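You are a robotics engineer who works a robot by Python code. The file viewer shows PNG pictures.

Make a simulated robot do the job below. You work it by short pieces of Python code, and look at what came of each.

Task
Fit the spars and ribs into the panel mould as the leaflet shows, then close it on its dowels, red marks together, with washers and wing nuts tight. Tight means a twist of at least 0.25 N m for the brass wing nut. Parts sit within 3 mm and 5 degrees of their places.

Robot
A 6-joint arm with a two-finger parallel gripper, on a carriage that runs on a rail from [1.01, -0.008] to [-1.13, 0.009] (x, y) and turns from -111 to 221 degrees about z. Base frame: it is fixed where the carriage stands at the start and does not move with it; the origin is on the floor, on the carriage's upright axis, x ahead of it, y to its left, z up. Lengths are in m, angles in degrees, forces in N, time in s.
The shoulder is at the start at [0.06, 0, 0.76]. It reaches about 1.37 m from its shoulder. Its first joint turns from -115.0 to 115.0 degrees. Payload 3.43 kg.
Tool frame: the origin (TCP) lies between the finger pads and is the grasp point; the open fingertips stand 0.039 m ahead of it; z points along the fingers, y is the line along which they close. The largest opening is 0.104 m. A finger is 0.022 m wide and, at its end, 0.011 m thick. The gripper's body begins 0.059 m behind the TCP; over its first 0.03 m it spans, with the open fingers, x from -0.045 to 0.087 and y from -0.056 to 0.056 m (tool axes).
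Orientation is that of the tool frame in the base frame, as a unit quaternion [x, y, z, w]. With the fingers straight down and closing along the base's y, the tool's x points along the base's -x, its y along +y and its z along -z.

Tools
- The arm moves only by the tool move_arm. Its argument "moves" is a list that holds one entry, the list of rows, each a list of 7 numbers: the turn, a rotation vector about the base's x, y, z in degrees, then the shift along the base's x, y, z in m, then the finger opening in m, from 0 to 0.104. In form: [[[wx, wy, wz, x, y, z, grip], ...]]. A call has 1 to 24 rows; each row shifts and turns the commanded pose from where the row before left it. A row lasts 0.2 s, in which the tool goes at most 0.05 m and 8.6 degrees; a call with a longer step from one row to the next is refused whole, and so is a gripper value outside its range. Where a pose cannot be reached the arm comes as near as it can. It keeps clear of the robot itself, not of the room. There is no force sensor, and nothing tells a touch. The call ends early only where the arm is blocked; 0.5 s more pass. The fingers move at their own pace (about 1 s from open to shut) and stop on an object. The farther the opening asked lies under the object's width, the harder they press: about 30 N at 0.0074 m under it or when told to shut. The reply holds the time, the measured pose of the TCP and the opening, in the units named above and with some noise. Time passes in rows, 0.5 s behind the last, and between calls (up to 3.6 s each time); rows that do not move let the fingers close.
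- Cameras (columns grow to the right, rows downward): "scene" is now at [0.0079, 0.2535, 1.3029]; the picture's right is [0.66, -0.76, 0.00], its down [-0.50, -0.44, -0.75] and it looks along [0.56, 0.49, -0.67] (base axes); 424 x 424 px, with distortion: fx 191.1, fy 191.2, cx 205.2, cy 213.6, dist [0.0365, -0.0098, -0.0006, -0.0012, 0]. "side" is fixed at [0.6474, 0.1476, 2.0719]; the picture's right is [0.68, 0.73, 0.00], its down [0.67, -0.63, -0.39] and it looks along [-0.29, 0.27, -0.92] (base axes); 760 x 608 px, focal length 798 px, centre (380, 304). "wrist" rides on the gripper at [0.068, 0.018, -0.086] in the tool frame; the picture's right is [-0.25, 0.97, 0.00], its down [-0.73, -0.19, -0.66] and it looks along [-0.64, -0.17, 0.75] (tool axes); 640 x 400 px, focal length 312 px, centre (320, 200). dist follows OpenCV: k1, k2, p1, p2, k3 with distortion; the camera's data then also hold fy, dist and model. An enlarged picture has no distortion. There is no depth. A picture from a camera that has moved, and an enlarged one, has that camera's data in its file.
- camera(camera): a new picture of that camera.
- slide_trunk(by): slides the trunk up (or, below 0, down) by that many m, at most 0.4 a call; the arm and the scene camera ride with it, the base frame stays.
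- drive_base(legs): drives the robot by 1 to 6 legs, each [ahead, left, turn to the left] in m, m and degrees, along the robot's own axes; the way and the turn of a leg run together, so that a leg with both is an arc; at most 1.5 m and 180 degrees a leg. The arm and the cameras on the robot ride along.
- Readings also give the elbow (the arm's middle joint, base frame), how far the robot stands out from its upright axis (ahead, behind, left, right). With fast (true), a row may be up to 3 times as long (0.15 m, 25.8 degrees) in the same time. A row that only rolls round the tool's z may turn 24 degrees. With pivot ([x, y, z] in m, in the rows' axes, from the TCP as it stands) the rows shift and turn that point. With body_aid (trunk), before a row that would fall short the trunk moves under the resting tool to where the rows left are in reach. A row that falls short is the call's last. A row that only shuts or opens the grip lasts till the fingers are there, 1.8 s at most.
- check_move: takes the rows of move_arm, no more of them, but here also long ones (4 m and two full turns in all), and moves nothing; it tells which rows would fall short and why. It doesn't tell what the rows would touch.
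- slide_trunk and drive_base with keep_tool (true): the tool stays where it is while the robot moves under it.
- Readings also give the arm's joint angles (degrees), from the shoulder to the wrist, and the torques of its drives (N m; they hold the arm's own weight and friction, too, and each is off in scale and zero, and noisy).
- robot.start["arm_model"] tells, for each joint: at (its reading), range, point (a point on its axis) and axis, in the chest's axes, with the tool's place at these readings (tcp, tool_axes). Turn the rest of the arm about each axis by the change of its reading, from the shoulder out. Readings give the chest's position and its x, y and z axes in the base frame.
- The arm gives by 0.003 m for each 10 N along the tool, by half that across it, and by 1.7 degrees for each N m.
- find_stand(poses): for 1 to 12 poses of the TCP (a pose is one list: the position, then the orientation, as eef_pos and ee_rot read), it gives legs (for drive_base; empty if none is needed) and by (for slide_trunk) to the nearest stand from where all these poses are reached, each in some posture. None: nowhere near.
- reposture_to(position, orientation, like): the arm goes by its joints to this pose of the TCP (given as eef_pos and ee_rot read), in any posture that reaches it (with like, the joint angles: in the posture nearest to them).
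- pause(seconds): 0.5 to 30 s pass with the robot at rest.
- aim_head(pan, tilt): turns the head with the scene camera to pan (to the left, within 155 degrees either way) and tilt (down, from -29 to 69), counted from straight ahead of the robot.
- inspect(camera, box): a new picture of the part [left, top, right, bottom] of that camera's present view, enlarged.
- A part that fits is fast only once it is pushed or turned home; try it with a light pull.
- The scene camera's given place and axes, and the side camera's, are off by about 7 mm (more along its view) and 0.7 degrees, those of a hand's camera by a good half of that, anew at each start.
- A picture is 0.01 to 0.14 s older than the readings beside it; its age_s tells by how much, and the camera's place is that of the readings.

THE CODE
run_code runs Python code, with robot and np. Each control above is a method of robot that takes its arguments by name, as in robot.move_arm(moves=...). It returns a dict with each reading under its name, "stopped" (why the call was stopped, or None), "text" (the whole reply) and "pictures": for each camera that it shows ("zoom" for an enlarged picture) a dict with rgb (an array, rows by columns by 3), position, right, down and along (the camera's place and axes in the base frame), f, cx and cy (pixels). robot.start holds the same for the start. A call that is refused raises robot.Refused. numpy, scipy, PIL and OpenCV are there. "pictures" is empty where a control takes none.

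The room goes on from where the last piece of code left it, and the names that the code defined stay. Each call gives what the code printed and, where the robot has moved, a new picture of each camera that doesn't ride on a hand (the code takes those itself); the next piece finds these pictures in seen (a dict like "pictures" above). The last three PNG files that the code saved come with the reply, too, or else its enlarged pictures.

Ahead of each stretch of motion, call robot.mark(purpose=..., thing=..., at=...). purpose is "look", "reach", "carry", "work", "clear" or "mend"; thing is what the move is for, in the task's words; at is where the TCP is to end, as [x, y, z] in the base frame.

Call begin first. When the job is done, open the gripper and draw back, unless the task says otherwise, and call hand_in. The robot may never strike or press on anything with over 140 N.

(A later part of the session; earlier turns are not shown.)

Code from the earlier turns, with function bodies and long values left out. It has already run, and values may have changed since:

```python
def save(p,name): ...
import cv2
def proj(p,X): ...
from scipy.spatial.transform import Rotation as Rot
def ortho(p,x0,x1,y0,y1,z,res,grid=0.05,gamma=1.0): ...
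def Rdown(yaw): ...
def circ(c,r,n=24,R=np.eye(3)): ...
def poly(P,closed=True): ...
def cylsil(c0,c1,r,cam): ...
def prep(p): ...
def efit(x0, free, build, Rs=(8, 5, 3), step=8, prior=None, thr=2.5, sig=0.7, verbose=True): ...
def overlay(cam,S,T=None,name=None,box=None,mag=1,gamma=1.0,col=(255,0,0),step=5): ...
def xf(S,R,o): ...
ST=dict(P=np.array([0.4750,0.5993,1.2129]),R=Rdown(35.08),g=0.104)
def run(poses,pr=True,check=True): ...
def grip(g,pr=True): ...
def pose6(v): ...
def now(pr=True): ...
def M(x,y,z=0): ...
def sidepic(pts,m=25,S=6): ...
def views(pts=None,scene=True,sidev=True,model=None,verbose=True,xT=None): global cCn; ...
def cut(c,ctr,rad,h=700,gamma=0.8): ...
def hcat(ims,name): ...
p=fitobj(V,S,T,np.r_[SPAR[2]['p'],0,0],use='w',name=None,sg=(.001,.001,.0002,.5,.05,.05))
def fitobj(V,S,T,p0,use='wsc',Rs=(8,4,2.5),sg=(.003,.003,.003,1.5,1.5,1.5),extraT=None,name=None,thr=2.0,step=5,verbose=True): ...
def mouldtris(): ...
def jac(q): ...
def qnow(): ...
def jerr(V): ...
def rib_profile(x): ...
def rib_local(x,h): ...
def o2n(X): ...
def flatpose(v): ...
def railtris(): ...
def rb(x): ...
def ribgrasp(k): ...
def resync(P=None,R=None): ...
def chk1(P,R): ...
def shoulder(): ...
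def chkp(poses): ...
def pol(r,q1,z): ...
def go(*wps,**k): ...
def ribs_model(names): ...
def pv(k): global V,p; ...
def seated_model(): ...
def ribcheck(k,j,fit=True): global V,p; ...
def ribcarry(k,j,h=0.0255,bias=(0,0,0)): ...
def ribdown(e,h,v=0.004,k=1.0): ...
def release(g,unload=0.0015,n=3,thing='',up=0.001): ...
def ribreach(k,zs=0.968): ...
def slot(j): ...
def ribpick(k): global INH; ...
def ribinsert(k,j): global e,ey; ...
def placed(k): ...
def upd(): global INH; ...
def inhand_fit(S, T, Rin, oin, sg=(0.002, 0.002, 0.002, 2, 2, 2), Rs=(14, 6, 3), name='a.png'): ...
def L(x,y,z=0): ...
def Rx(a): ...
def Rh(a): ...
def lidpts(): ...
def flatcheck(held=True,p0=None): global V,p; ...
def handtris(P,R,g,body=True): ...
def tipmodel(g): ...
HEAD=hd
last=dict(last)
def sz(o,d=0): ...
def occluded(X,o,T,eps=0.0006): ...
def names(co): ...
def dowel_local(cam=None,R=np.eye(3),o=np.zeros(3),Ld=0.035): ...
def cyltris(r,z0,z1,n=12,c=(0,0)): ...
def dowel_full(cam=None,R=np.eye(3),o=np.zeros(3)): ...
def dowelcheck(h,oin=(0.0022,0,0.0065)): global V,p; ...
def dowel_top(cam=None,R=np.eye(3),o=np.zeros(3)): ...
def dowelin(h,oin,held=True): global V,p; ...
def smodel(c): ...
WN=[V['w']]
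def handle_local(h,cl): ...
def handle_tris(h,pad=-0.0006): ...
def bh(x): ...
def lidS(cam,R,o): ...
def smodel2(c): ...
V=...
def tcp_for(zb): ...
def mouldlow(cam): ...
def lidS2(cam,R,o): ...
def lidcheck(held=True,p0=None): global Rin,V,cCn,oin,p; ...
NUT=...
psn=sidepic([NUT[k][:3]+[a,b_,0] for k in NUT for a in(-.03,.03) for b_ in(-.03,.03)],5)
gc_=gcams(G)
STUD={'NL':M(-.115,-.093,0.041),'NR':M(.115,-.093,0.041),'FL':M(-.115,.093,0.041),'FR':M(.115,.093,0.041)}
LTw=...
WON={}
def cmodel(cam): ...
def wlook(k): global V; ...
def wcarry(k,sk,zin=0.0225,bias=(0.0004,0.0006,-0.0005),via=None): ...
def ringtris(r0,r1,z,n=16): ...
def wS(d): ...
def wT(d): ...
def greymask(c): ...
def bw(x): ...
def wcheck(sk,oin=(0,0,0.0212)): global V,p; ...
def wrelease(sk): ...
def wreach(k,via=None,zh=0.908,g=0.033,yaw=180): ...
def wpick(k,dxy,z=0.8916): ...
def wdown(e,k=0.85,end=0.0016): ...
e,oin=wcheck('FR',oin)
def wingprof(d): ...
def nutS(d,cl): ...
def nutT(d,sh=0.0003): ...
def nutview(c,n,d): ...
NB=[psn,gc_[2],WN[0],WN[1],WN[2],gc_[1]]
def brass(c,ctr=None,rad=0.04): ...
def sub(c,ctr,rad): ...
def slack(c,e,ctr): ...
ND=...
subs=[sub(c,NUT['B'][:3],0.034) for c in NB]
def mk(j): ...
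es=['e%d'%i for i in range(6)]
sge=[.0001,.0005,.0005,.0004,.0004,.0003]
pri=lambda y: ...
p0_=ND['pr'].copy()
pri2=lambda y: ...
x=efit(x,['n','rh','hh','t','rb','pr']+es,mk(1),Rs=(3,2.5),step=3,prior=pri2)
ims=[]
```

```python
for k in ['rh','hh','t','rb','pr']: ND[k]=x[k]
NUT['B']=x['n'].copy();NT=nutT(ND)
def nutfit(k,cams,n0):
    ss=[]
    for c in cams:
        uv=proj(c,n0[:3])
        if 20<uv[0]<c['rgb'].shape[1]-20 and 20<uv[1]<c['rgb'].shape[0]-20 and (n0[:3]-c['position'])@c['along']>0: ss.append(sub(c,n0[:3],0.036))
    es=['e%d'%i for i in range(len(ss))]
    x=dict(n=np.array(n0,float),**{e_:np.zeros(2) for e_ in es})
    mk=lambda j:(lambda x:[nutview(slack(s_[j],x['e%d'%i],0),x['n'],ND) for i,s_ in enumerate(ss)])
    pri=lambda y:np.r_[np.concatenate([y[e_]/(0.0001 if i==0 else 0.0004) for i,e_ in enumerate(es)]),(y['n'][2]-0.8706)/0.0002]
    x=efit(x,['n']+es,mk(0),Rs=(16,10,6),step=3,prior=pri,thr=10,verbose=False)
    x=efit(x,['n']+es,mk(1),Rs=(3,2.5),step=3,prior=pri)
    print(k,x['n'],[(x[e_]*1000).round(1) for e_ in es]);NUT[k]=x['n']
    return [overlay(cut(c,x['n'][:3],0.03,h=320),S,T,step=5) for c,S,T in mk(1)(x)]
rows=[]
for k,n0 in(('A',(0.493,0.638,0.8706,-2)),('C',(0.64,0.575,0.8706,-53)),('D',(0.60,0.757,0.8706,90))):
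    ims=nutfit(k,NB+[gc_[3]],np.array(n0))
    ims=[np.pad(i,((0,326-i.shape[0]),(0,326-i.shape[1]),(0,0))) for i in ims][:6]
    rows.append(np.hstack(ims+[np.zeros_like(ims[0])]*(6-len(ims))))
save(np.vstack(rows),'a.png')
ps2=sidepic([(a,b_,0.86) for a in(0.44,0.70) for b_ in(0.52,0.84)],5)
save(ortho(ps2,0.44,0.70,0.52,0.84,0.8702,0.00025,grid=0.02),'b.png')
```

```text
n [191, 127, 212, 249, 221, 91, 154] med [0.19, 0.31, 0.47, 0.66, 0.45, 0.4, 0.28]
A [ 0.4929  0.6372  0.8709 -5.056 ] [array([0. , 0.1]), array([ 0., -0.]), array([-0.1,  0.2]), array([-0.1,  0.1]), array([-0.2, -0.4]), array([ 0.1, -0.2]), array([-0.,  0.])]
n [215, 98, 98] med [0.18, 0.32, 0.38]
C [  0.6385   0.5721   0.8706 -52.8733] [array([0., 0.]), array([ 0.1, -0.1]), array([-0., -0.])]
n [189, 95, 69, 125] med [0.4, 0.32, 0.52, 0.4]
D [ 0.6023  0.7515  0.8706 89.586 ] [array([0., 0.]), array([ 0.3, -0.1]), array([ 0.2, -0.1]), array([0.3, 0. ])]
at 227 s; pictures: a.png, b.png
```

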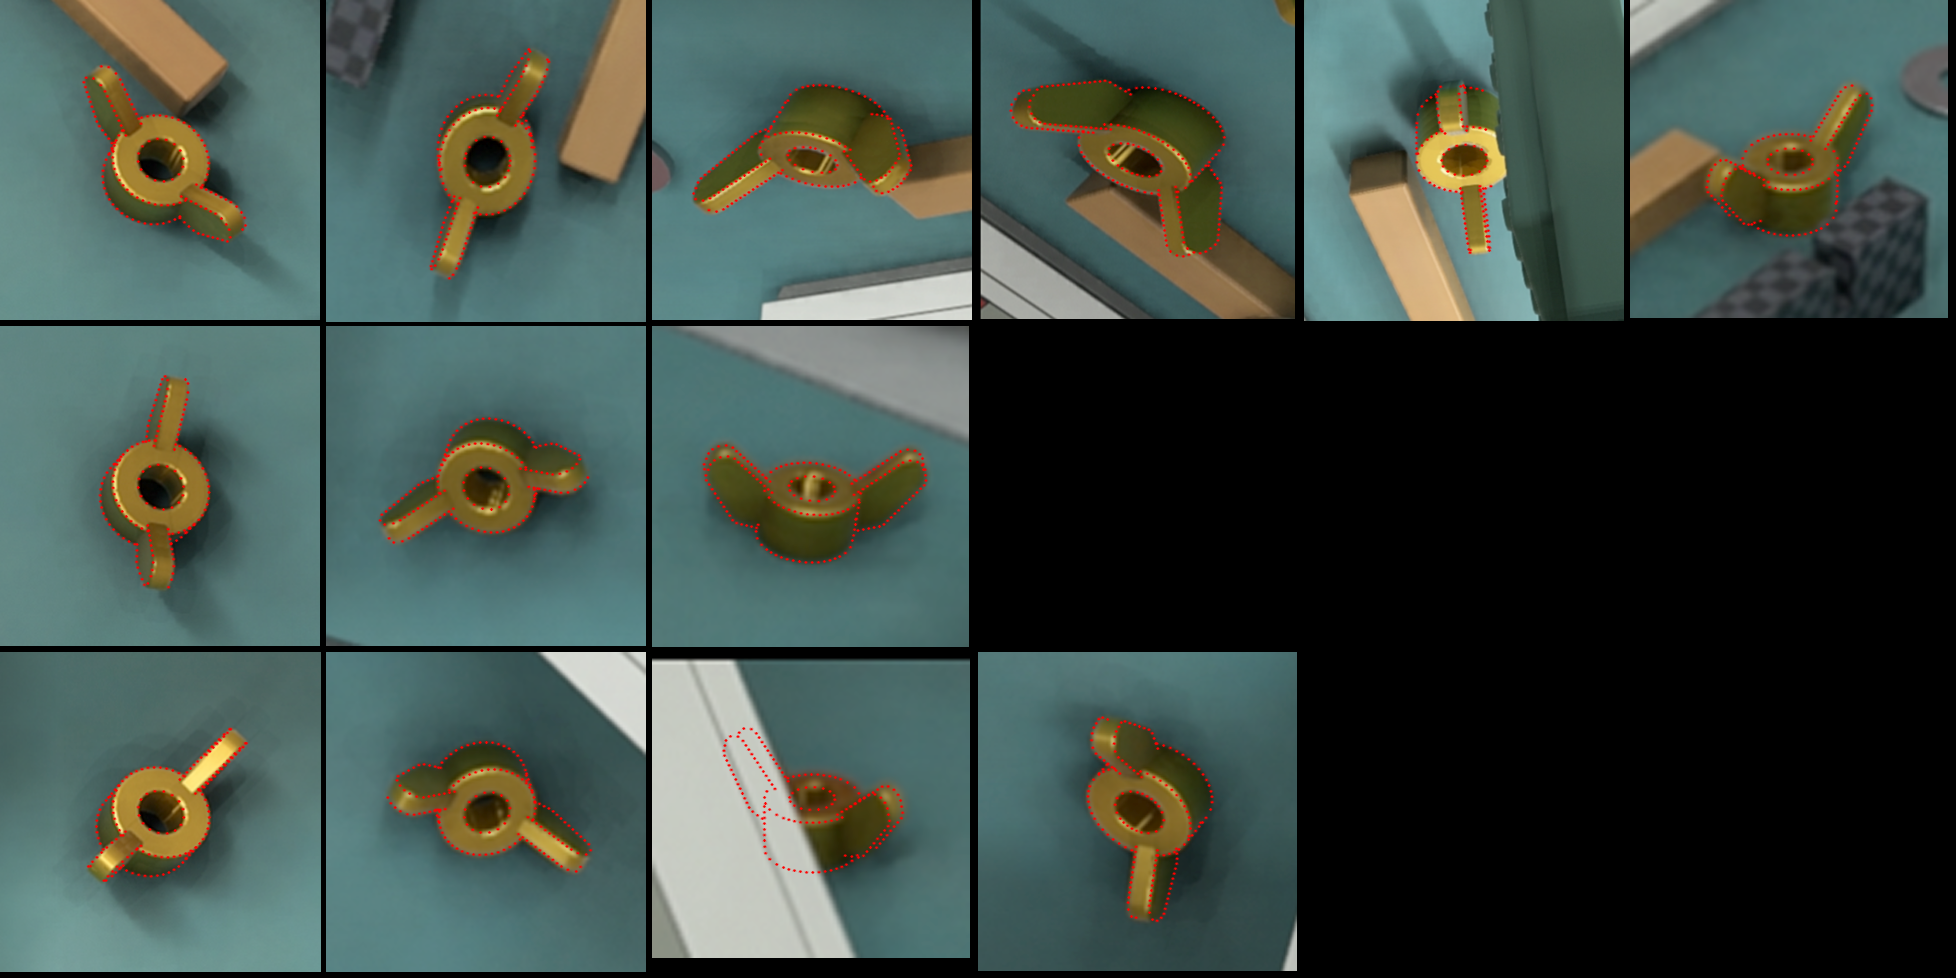

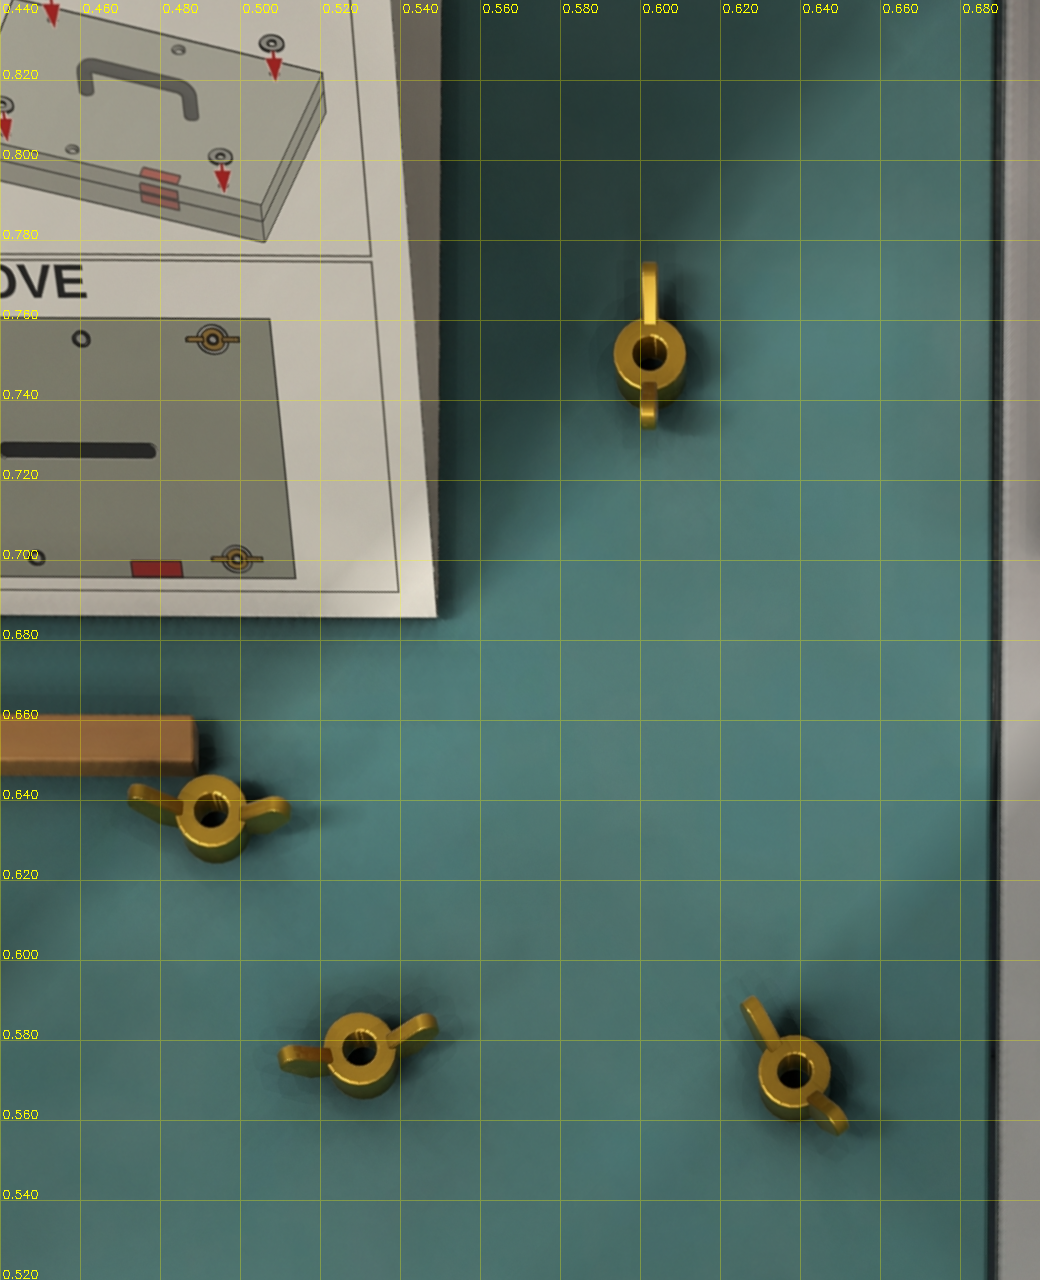

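```python
print(last["joints allow a turn about the tool's z of"],last['joint angles'])
print([ (j['range']) for j in robot.start['arm_model']['joints']] if isinstance(robot.start['arm_model'],dict) and 'joints' in robot.start['arm_model'] else robot.start['arm_model'])
def yawpath(P,y0,y1,n=6): return [(P,Rdown(y)) for y in np.linspace(y0,y1,n)]
for sk,s_ in STUD.items():
    az=np.degrees(np.arctan2(s_[1]-0.003,s_[0]+0.3136));q1=HEAD-az
    yhi=180+(169-138.1-q1);ylo=yhi-338
    P=np.r_[s_[:2],0.942]
    print(sk,round(q1,1),round(yhi,1),round(ylo,1),chkp([(P+[0,0,0.03],Rdown(180))]+yawpath(P,yhi,ylo,12))[:400])
for k,yw in(('A',157),('B',193.2),('C',127.1),('D',89.6)):
    print(k,chkp([(np.r_[NUT[k][:2],0.96],Rdown(yw)),(np.r_[NUT[k][:2],0.885],Rdown(yw))])[:300])
```

```text
[310.0, -30.0] [1.6, 31.6, 0.0, 111.9, 0.0, 36.6, -139.9]
{'at': [-2.2, 38.74, 0.0, 52.26, 0.0, 89.0, 2.2], 'range': [[-112.0, 112.0], [-18.0, 155.0], [0.0, 0.0], [2.0, 147.0], [-164.0, 164.0], [-115.0, 115.0], [-172.0, 172.0]], 'point': [[0.06, 0.0, -0.1], [0.06, 0.0, 0.0], [0.1894, 0.005, 0.1615], [0.5276, 0.018, 0.5092], [0.6755, 0.0237, 0.553], [0.988, 0.0357, 0.5476], [0.988, 0.0357, 0.4776]], 'axis': [[0.0, 0.0, -1.0], [-0.0384, 0.9993, 0.0], [0.0, 0.0, 0.0], [-0.0384, 0.9993, 0.0], [0.9991, 0.0384, -0.0174], [-0.0384, 0.9993, -0.0001], [0.0, -0.0001, -1.0]], 'slides': [False, False, False, False, False, False, False], 'tcp': [0.988, 0.0357, 0.3331], 'tool_axes': [[-1.0, 0.0, 0.0], [0.0, 1.0, -0.0001], [0.0, -0.0001, -1.0]]}
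NL 0.6 210.3 -127.7 every row is in reach
NR 13.8 197.1 -140.9 every row is in reach
FL -12.5 223.4 -114.6 every row is in reach
FR 1.5 209.4 -128.6 every row is in reach
A every row is in reach
B every row is in reach
C every row is in reach
D every row is in reach
at 227 s; pictures: scene, side
```

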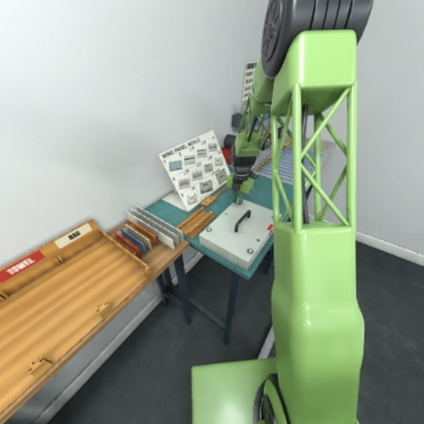

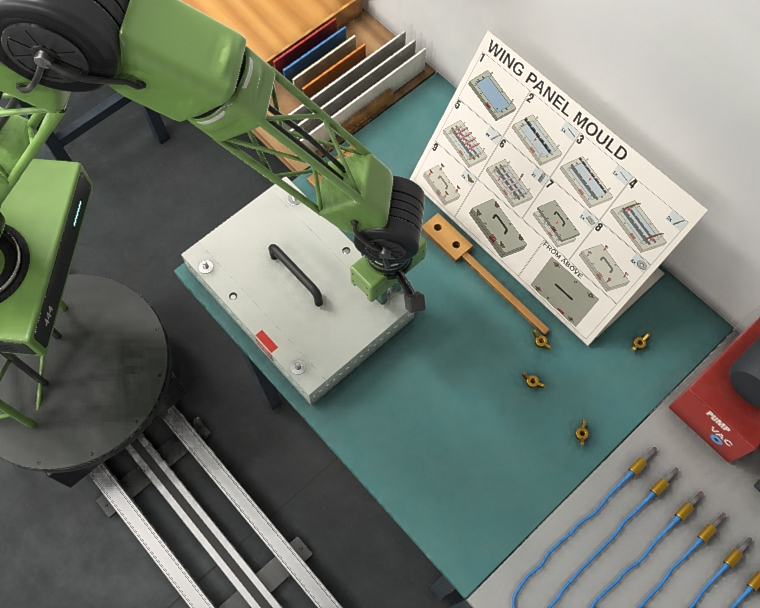

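```python
wrelease('FR')
def nreach(k,yaw,via=None,zup=0.975,g=0.027,off=(0.0008,-0.0006)):
    n=NUT[k];P0=ST['P'].copy()
    robot.mark(purpose='reach',thing='wing nut',at=[float(n[0]),float(n[1]),0.8861])
    go(*([((P0[0],P0[1],zup),None,None,0.028)]+(via or [])+[((n[0]+off[0],n[1]+off[1],0.95),Rdown(yaw),g),((n[0]+off[0],n[1]+off[1],0.901),None,g,0.018)]),rnd=0.025)
nreach('B',193.2)
```

```text
t 227.9 rows 3 stop None cmd [0.2789 0.4989 0.9409] err mm [-0.2 -0.3  2. ] deg [0. 0. 0.] gap 0.0324 
   q [1.6, 31.4, 0.0, 111.7, 0.0, 36.9, -139.9] tq [5.35, -51.13, 0.29, -6.67, -0.39, -0.4, 0.2] chest z 0.9338
t 230.7 rows 12 stop None cmd [0.5307 0.5771 0.901 ] err mm [-1.   1.2  2. ] deg [-0.34 -0.04 -0.23] gap 0.0266 
   q [7.7, 49.8, 0.0, 75.1, -0.2, 55.1, -158.9] tq [4.69, -70.34, 0.66, -9.38, -0.37, -0.6, 0.12] chest z 0.9338
at 231 s; pictures: scene, side
```

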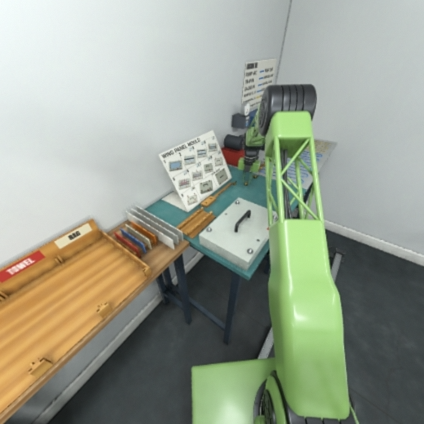

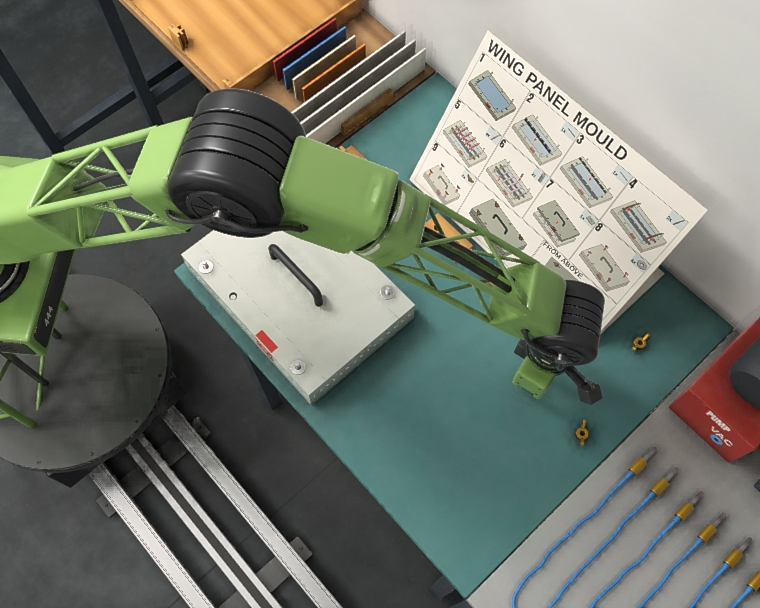

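```python
def nutL(cam,R,o): return nutS(ND,dict(position=R.T@(cam['position']-o)))
NP={'A','B','C','D'}
def nmodel(cam):
    S=[cmodel(cam)]
    for k in NP:
        R,o=pose6(NUT[k]);S.append(xf(nutL(cam,R,o),R,o))
    return np.concatenate(S)
def nlook(k):
    global V
    n=NUT[k];xT=np.concatenate([xf(NT,*pose6(NUT[j])) for j in NP])
    V=views([n[:3]+[a,b_,0] for a in(-.04,.04) for b_ in(-.04,.04)],verbose=False,model=nmodel,xT=xT,scene=False,sidev=False)
    print('seen-cmd',((V['P']-ST['P'])*1000).round(2),Rot.from_matrix(V['R']@ST['R'].T).as_rotvec(degrees=True).round(2),'to nut',((V['P']-n[:3])*1000).round(2),'readings',((np.array(last['eef_pos'])-n[:3])*1000).round(1),((now(False)[0]-n[:3])*1000).round(1))
    overlay(V['w'],nmodel(V['w']),np.concatenate([V['w']['T'],xT]),'a.png',mag=0.8)
    return V['P']-n[:3]
d=nlook('B')
ps=sidepic([STUD['FR']+[a,b_,0] for a in(-.04,.04) for b_ in(-.04,.04)],5);save(cut(ps,WON['FR'],0.03,h=500),'b.png')
```

```text
seen-cmd [-0.38  0.7   1.75] [-0.28  0.03 -0.3 ] to nut [ 0.42  0.1  31.93] readings [-0.2  0.6 32.2] [-0.1 -1.  32.3]
at 231 s; pictures: a.png, b.png
```

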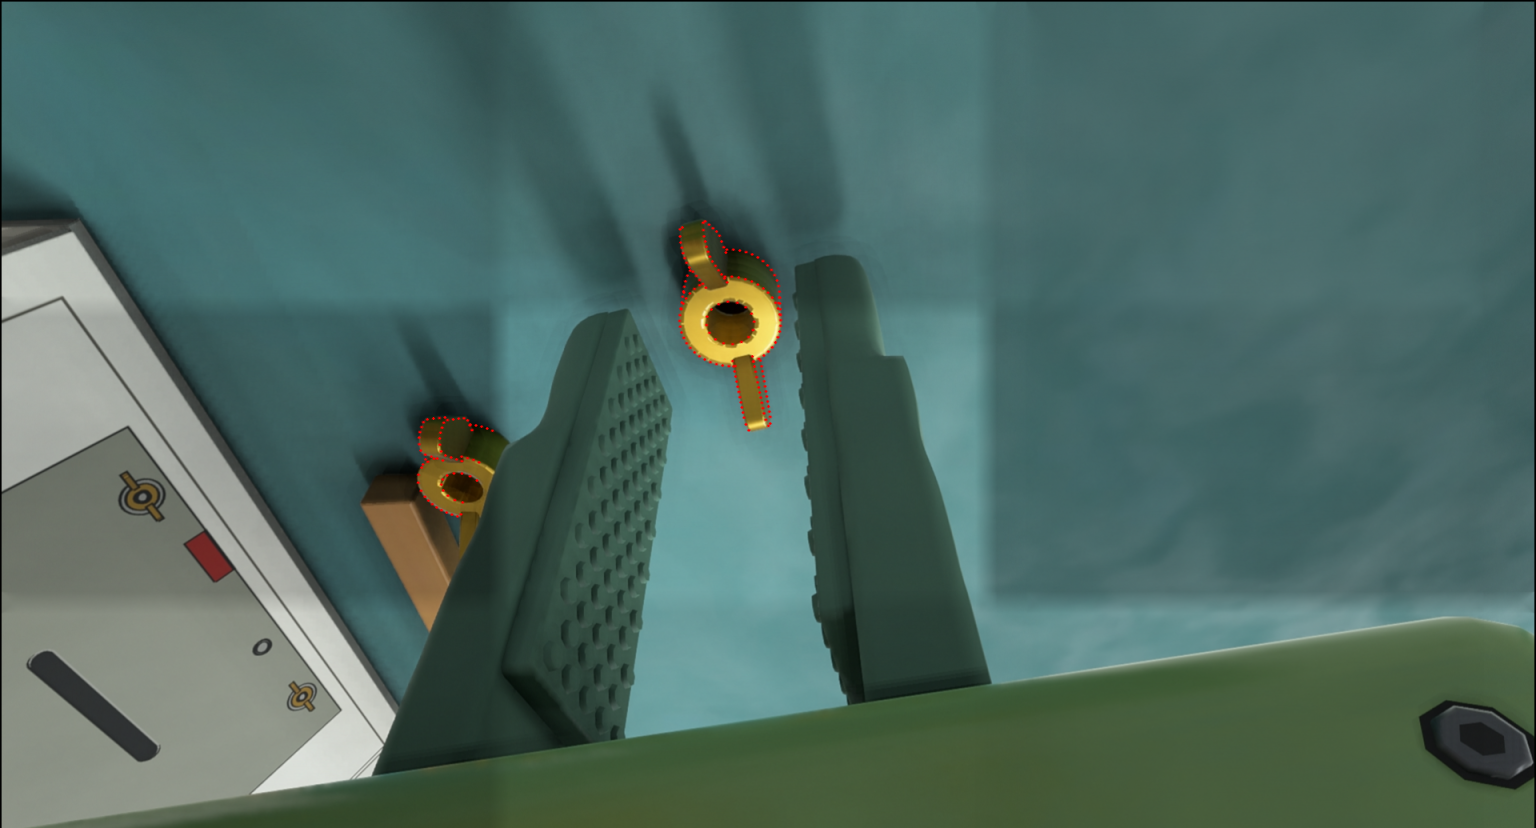

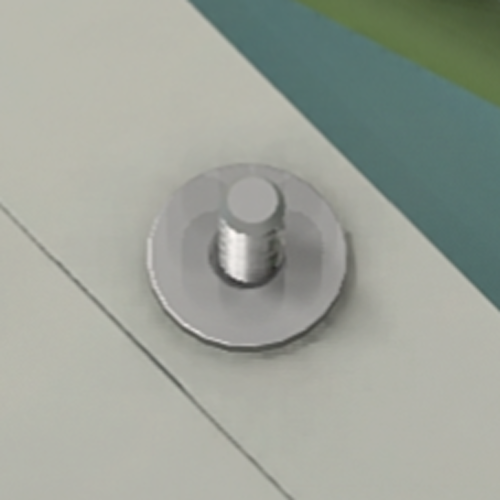

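```python
def npick(d,k=0.6,zt=0.0157):
    P0=ST['P'].copy()
    go((P0+[-k*d[0],-k*d[1],-(d[2]-zt)],None,ST['g'],0.008))
    r=grip(0.010);print(r['finger_gap'])
    assert 0.0145<r['finger_gap']<0.020
def yawhi(sk):
    s_=STUD[sk];az=np.degrees(np.arctan2(s_[1]-0.003,s_[0]+0.3136));return 180+(168.5-138.1-(HEAD-az))
def ncarry(k,sk,via=None,bias=(0.0012,-0.0008,-0.002),zup=0.965,yaw=None):
    NP.discard(k);s_=STUD[sk];P1=ST['P'].copy();yw=yawhi(sk) if yaw is None else yaw
    tg=s_+[0,0,0.003+0.0262]+np.array(bias)
    robot.mark(purpose='carry',thing='wing nut',at=[float(s_[0]),float(s_[1]),0.955])
    go(*([((P1[0],P1[1],zup),None,None,0.025)]+(via or [])+[(tg+[0,0,0.02],Rdown(yw),None),(tg,None,None,0.009)]),rnd=0.03)
    return yw
npick(d)
YW=ncarry('B','FR')
```

```text
t 231.9 rows 5 stop None cmd [0.5305 0.5771 0.8848] err mm [-0.8  0.7  2.1] deg [-0.21 -0.14 -0.23] gap 0.0266 
   q [7.7, 50.5, 0.0, 75.8, -0.2, 53.7, -158.9] tq [5.37, -70.96, 0.77, -8.96, -0.29, -0.57, 0.13] chest z 0.9338
t 232.7 rows 1 stop None cmd [0.5305 0.5771 0.8848] err mm [-0.8  0.7  2.2] deg [-0.21 -0.14 -0.23] gap 0.018 
   q [7.7, 50.5, 0.0, 75.8, -0.2, 53.7, -158.9] tq [4.82, -70.65, 1.0, -9.37, -0.29, -0.53, 0.1] chest z 0.9338
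0.018
t 235.8 rows 14 stop None cmd [0.2785 0.4993 0.9581] err mm [-1.4  1.4  1.6] deg [-0.3  -0.2  -0.15] gap 0.018 
   q [1.4, 30.4, 0.0, 110.9, -0.7, 38.7, -168.0] tq [4.67, -52.44, 1.14, -7.39, -0.43, -0.59, 0.08] chest z 0.9338
at 236 s; pictures: scene, side
```

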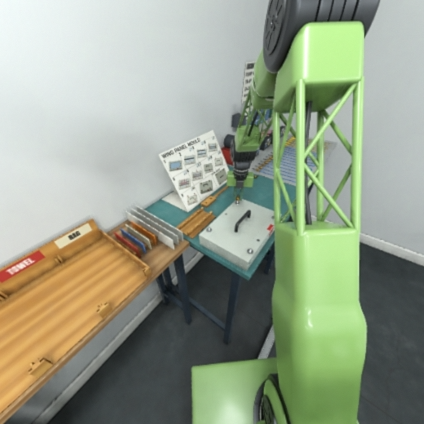

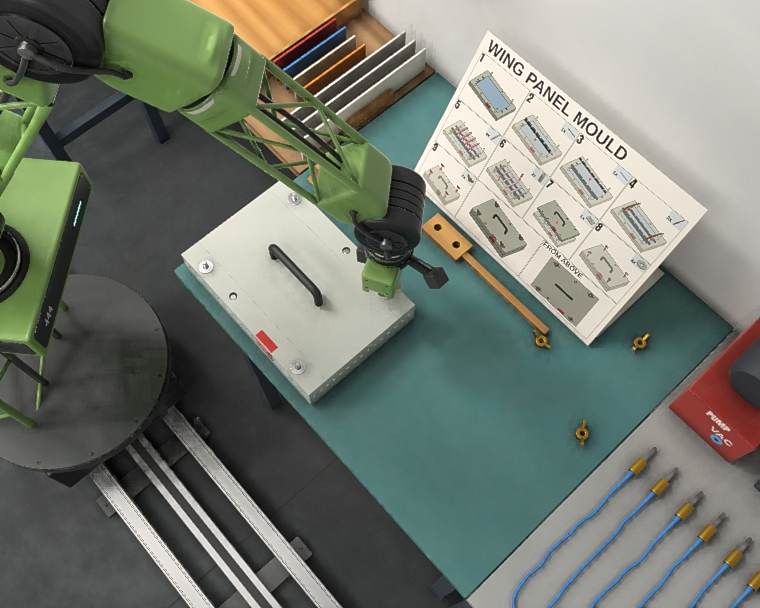

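```python
NDONE={}
def dmodel(cam):
    S=[cmodel(cam)]
    for k,n in NDONE.items():
        R,o=pose6(n);S.append(xf(nutL(cam,R,o),R,o))
    return np.concatenate(S)
def toolyaw(R): return np.degrees(np.arctan2(-R[1,0],-R[0,0]))
def ncheck(sk,oin=(0,0,0.0157),dy=0.,p0=None,Rs=(10,6,3,2.5),sgz=.001,sgy=2,scene=True,pic=True,onaxis=False):
    global V,p
    s_=STUD[sk]
    if p0 is None:
        og=np.array(last['eef_pos'])+ST['R']@np.array(oin);n0=np.r_[og,toolyaw(ST['R'])+dy]
    else: n0=np.array(p0[:4]);og=n0[:3]
    V=views([s_+[a,b_,c] for a in(-.035,.035) for b_ in(-.035,.035) for c in(-.02,.03)],verbose=False,model=dmodel,xT=np.concatenate([LTw,xf(nutT(ND,-0.001),*pose6(n0))]),scene=scene)
    if p0 is None: og=V['P']+V['R']@np.array(oin);n0=np.r_[og,toolyaw(V['R'])+dy]
    V['s']['mask']=greymask(V['s'])|(brass(V['s'])['rgb'][...,0]>100)
    print('seen-cmd',((V['P']-ST['P'])*1000).round(2),Rot.from_matrix(V['R']@ST['R'].T).as_rotvec(degrees=True).round(2),'tool over stud',((V['P']-s_)*1000).round(2))
    sxy,st=(0.0002,0.3) if onaxis else (0.001,2)
    p=fitobj(V,nutL,NT,np.r_[n0,0,0],Rs=Rs,sg=(sxy,sxy,sgz,sgy,st,st),extraT=LTw,step=4,verbose=False)
    R,o=pose6(p);b_=o+R@[0,0,-ND['hh']]
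    ax=R[:,2]
    print('underside off',((b_-s_)*1000).round(2),'over washer',round((b_[2]-0.9156)*1000,2),'axis lean',np.degrees(ax[:2]).round(2),'nut yaw',round(p[3],1),'rel',round((p[3]-toolyaw(V['R'])+90)%180-90,1),'in hand',(V['R'].T@(o-V['P'])*1000).round(2))
    ctr=np.r_[s_[:2],o[2]-0.004]
    if pic:
        ims=[overlay(cut(V[c],ctr,rad,h=620),np.concatenate([xf(nutL(V[c],R,o),R,o),cmodel(V[c])]),np.concatenate([xf(NT,R,o),V[c]['T'],LTw]),step=9) for c,rad in(('w',0.028),('s',0.03),('c',0.03)) if c in V]
        hcat(ims,'a.png')
    return b_-s_,V['R'].T@(o-V['P'])
e,oin=ncheck('FR')
```

```text
seen-cmd [-0.8   1.08  1.74] [-0.35 -0.3  -0.08] tool over stud [ 0.4   0.28 28.94]
underside off [0.37 0.24 2.35] over washer 17.62 axis lean [-0.01  0.41] nut yaw -150.9 rel 0.3 in hand [-0.04 -0.17 16.12]
at 236 s; pictures: a.png
```

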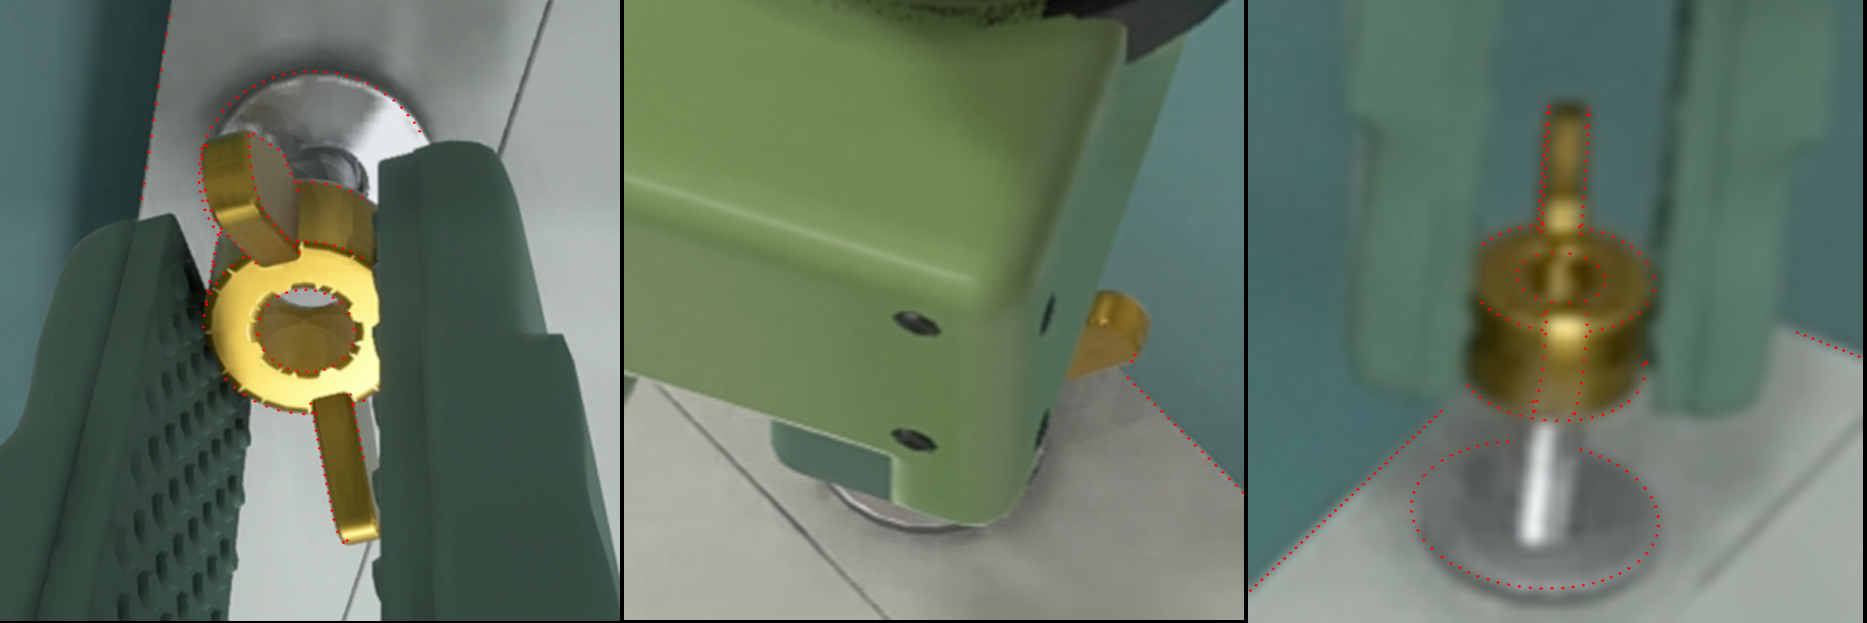

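```python
P0=ST['P'].copy()
run([(P0+[-0.0003,-0.0002,z],ST['R'],ST['g']) for z in(-0.0015,-0.003,-0.0045,-0.0058)])
```

```text
t 236.9 rows 4 stop None cmd [0.2782 0.4991 0.9523] err mm [-0.4  2.3  2.1] deg [-0.28 -0.31 -0.15] gap 0.018 
   q [1.4, 30.7, 0.0, 111.3, -0.7, 38.0, -168.0] tq [4.78, -50.56, 0.82, -6.0, -0.35, -0.6, 0.11] chest z 0.9338
at 237 s; pictures: scene, side
```

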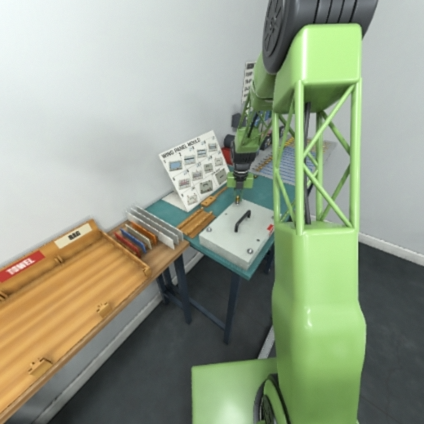

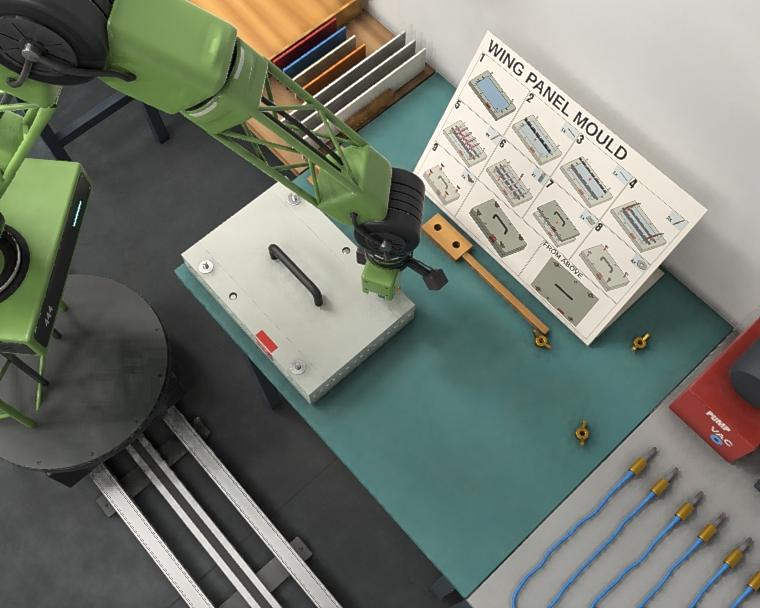

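```python
e,oin=ncheck('FR',oin)
```

```text
seen-cmd [-0.74  1.15  2.02] [-0.3  -0.39 -0.1 ] tool over stud [ 0.16  0.15 23.42]
underside off [ 0.18  0.17 -3.2 ] over washer 12.07 axis lean [-0.21  0.21] nut yaw -151.0 rel 0.3 in hand [-0.05 -0.19 16.15]
at 237 s; pictures: a.png
```

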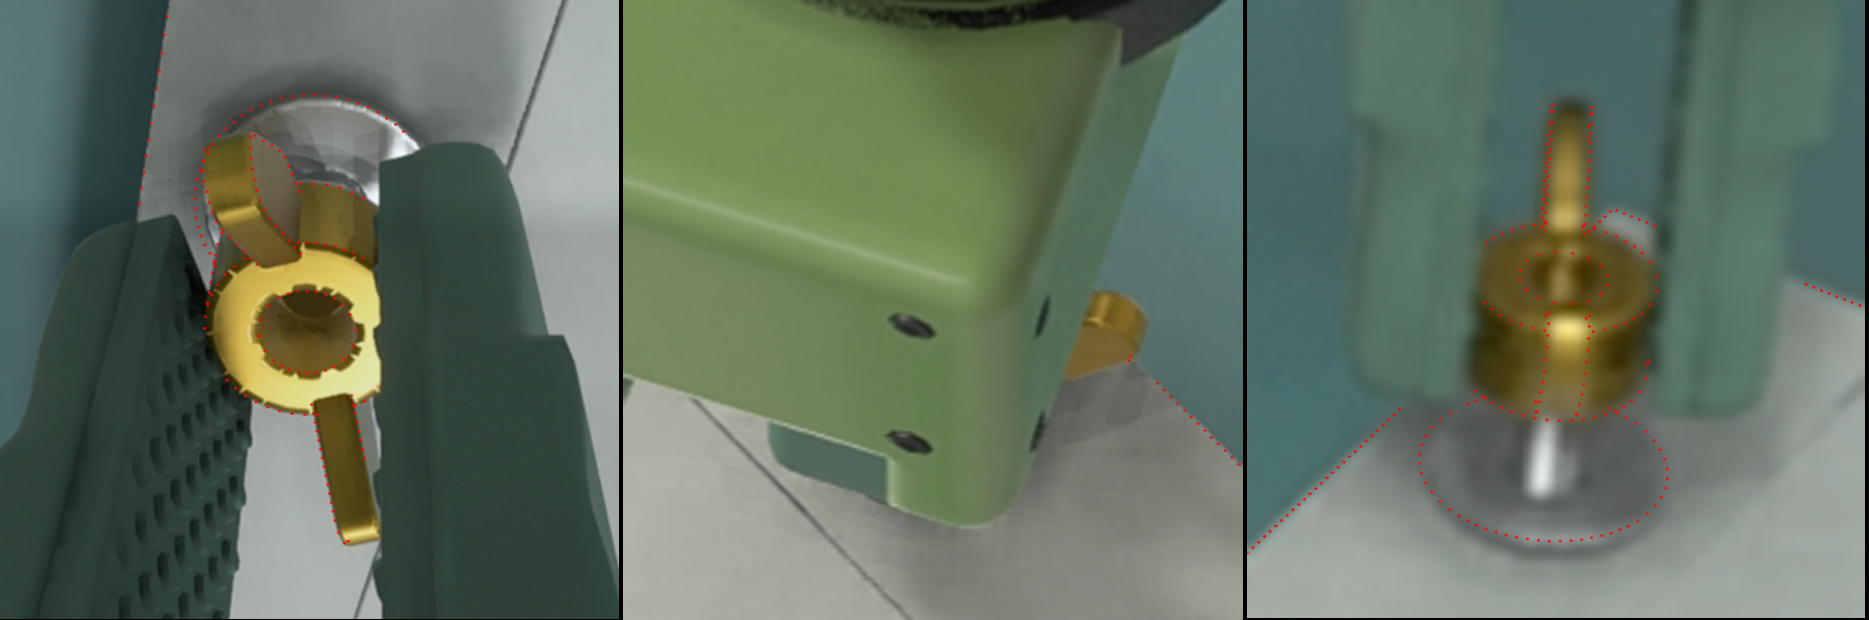

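```python
P0=ST['P'].copy()
run([(P0+[0,0,z],ST['R'],ST['g']) for z in(-0.0015,-0.003)])
```

```text
t 237.6 rows 2 stop None cmd [0.2782 0.4991 0.9493] err mm [-1.9  1.7  1.4] deg [-0.28 -0.31 -0.15] gap 0.018 
   q [1.4, 30.9, 0.0, 111.5, -0.7, 37.6, -168.0] tq [4.89, -52.03, 1.07, -6.55, -0.44, -0.55, 0.13] chest z 0.9338
at 238 s; pictures: scene, side
```

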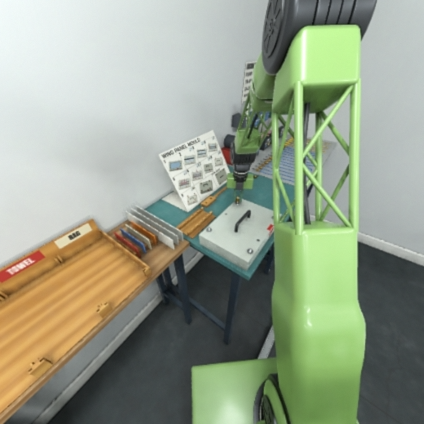

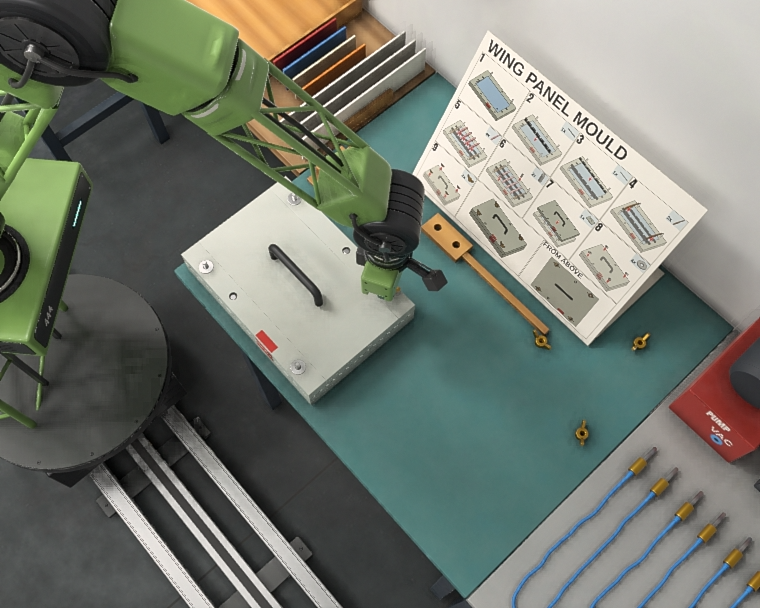

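```python
e,oin=ncheck('FR',oin)
```

```text
seen-cmd [-1.33  0.8   1.34] [-0.29 -0.4  -0.11] tool over stud [-0.43 -0.2  19.74]
underside off [-0.38 -0.25 -6.86] over washer 8.41 axis lean [-0.49  0.28] nut yaw -150.9 rel 0.3 in hand [-0.1  -0.15 16.13]
at 238 s; pictures: a.png
```

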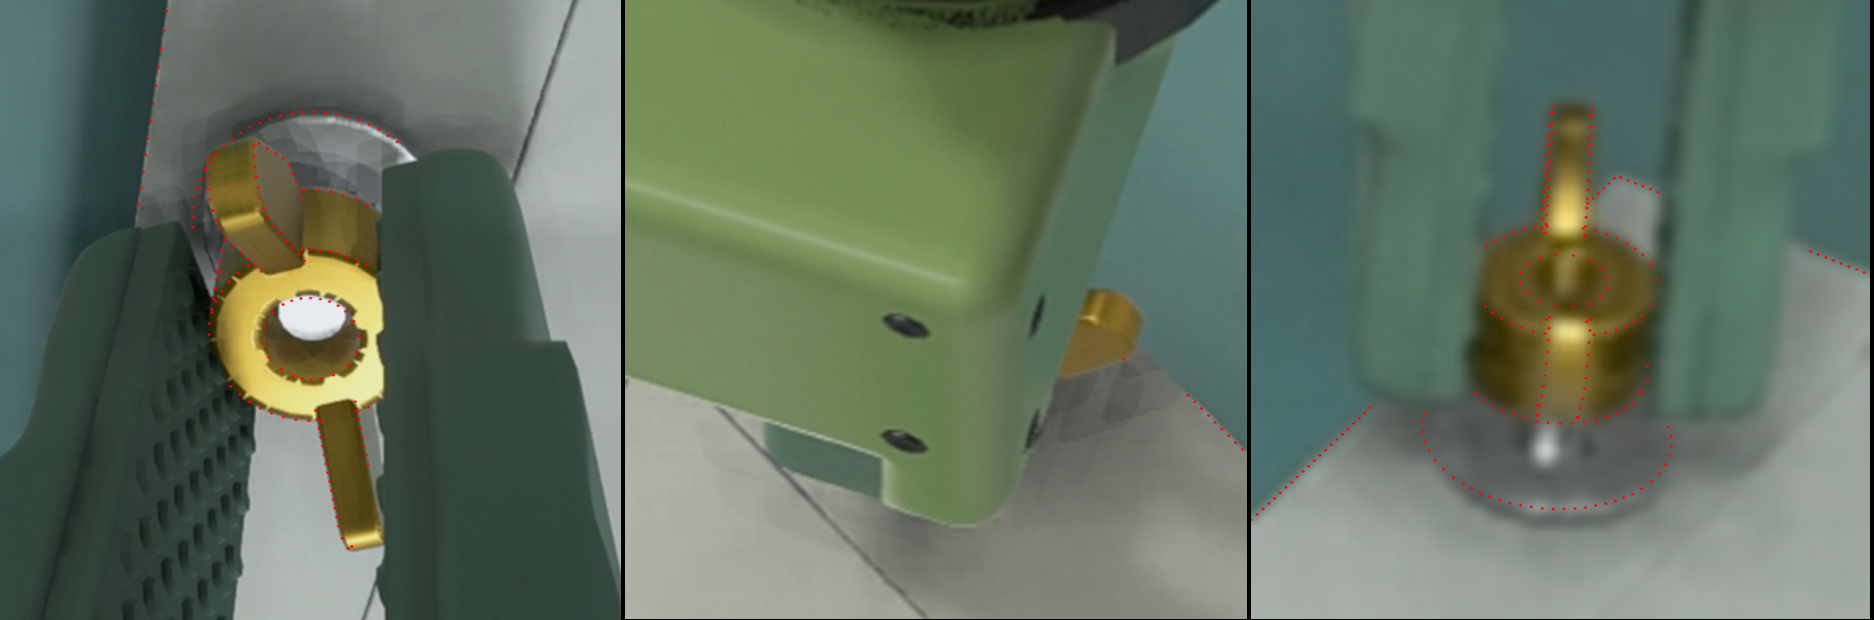

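```python
P0=ST['P'].copy()
run([(P0+[0.0001,0.0001,z],ST['R'],ST['g']) for z in(-0.002,-0.004,-0.0055)],check=False)
```

```text
t 238.4 rows 3 stop None cmd [0.2783 0.4992 0.9438] err mm [-0.9  1.5  3.9] deg [-0.08 -0.14 -0.01] gap 0.018 
   q [1.4, 31.1, 0.0, 111.6, -0.6, 37.3, -168.2] tq [5.02, -48.12, 0.45, -4.7, -0.4, -0.48, 0.11] chest z 0.9339
at 238 s; pictures: scene, side
```

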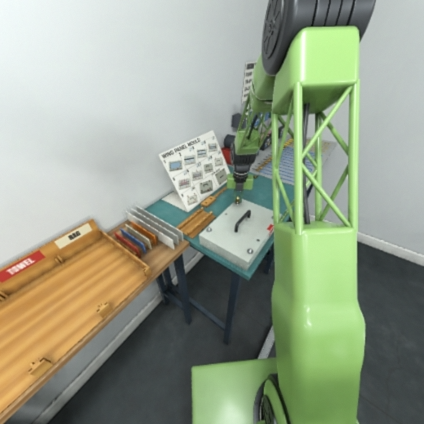

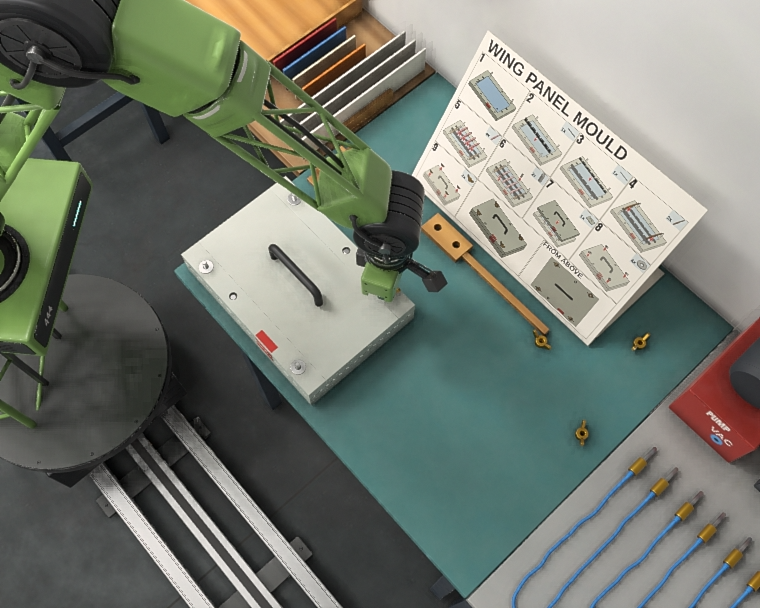

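```python
e,oin=ncheck('FR',oin)
```

```text
seen-cmd [-1.21  0.65  4.05] [-0.2  -0.29 -0.1 ] tool over stud [-0.21 -0.25 16.95]
underside off [ -0.04  -0.23 -10.  ] over washer 5.27 axis lean [-2.49 -0.8 ] nut yaw -151.4 rel -0.1 in hand [-0.37 -0.12 16.49]
at 238 s; pictures: a.png
```

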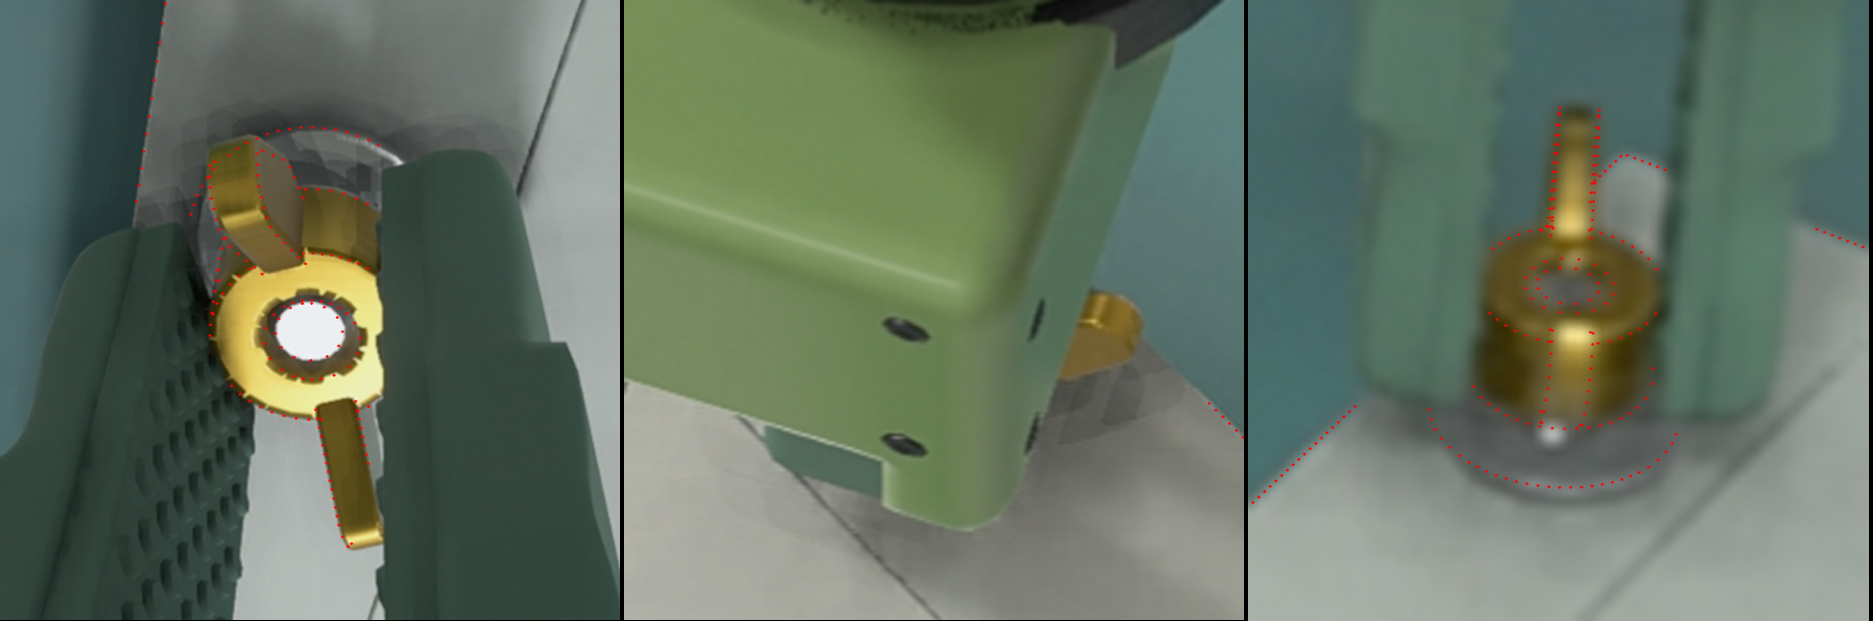

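```python
def rollposes(y0,y1,g,P=None,w=23.5):
    P=ST['P'] if P is None else P;D=abs(y1-y0);N=max(1,int(np.ceil(D/w)))
    while True:
        k=np.arange(N);prof=np.minimum(1,np.minimum((k+1)/2,(N-k)/2))
        if prof.sum()*w>=D: break
        N+=1
    return [(P.copy(),Rdown(y0+(y1-y0)*f),g) for f in np.cumsum(prof)/prof.sum()]
def turn(dy,g=None,pre=[],post=[],w=23.5,pr=True):
    global YW
    P=pre[-1][0] if pre else ST['P'];g=(pre[-1][2] if pre else ST['g']) if g is None else g
    r=run(pre+rollposes(YW,YW+dy,g,P,w)+post,pr,check=False);YW+=dy;return r
robot.mark(purpose='work',thing='wing nut',at=[float(a) for a in ST['P']])
print(YW)
r=turn(-170)
```

```text
208.85658861010165
t 241.0 rows 9 stop None cmd [0.2783 0.4992 0.9438] err mm [-1.2  1.2  2.5] deg [ 0.25 -0.03 -0.32] gap 0.018 
   q [1.6, 31.1, 0.0, 111.6, 0.3, 37.1, 1.2] tq [5.13, -50.08, 0.76, -3.57, -0.57, 0.78, 0.14] chest z 0.9338
at 241 s; pictures: scene, side
```

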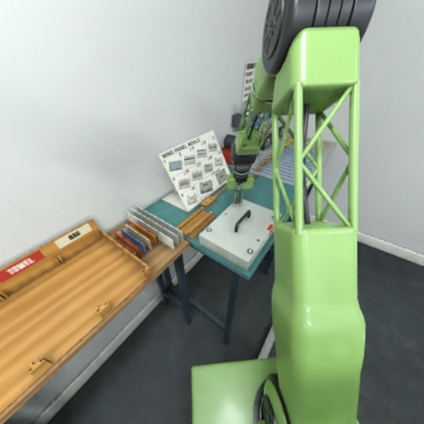

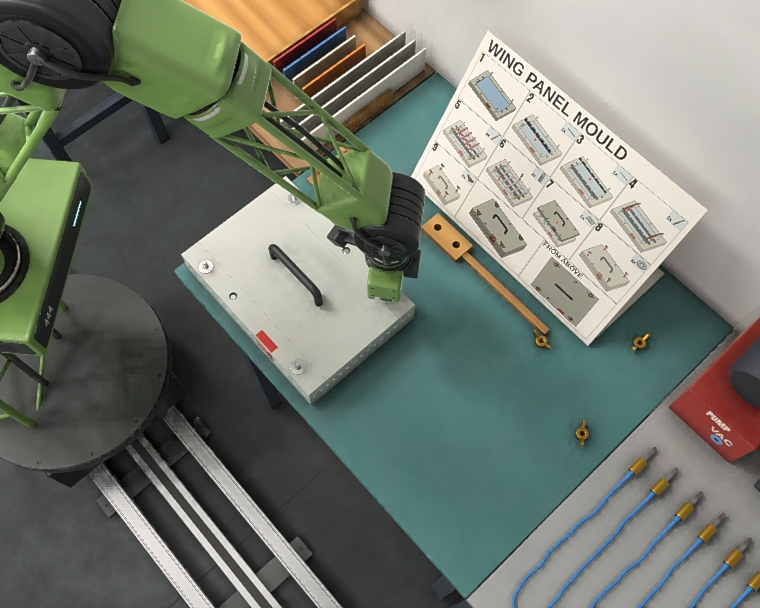

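```python
e,oin=ncheck('FR',(0,0,0.0162))
```

```text
seen-cmd [-0.89  1.09  3.27] [ 0.18  0.14 -0.15] tool over stud [ 0.11  0.19 16.17]
underside off [ -0.38  -0.05 -10.11] over washer 5.16 axis lean [0.62 0.63] nut yaw 40.5 rel 1.8 in hand [ 0.37  0.07 15.82]
at 241 s; pictures: a.png
```

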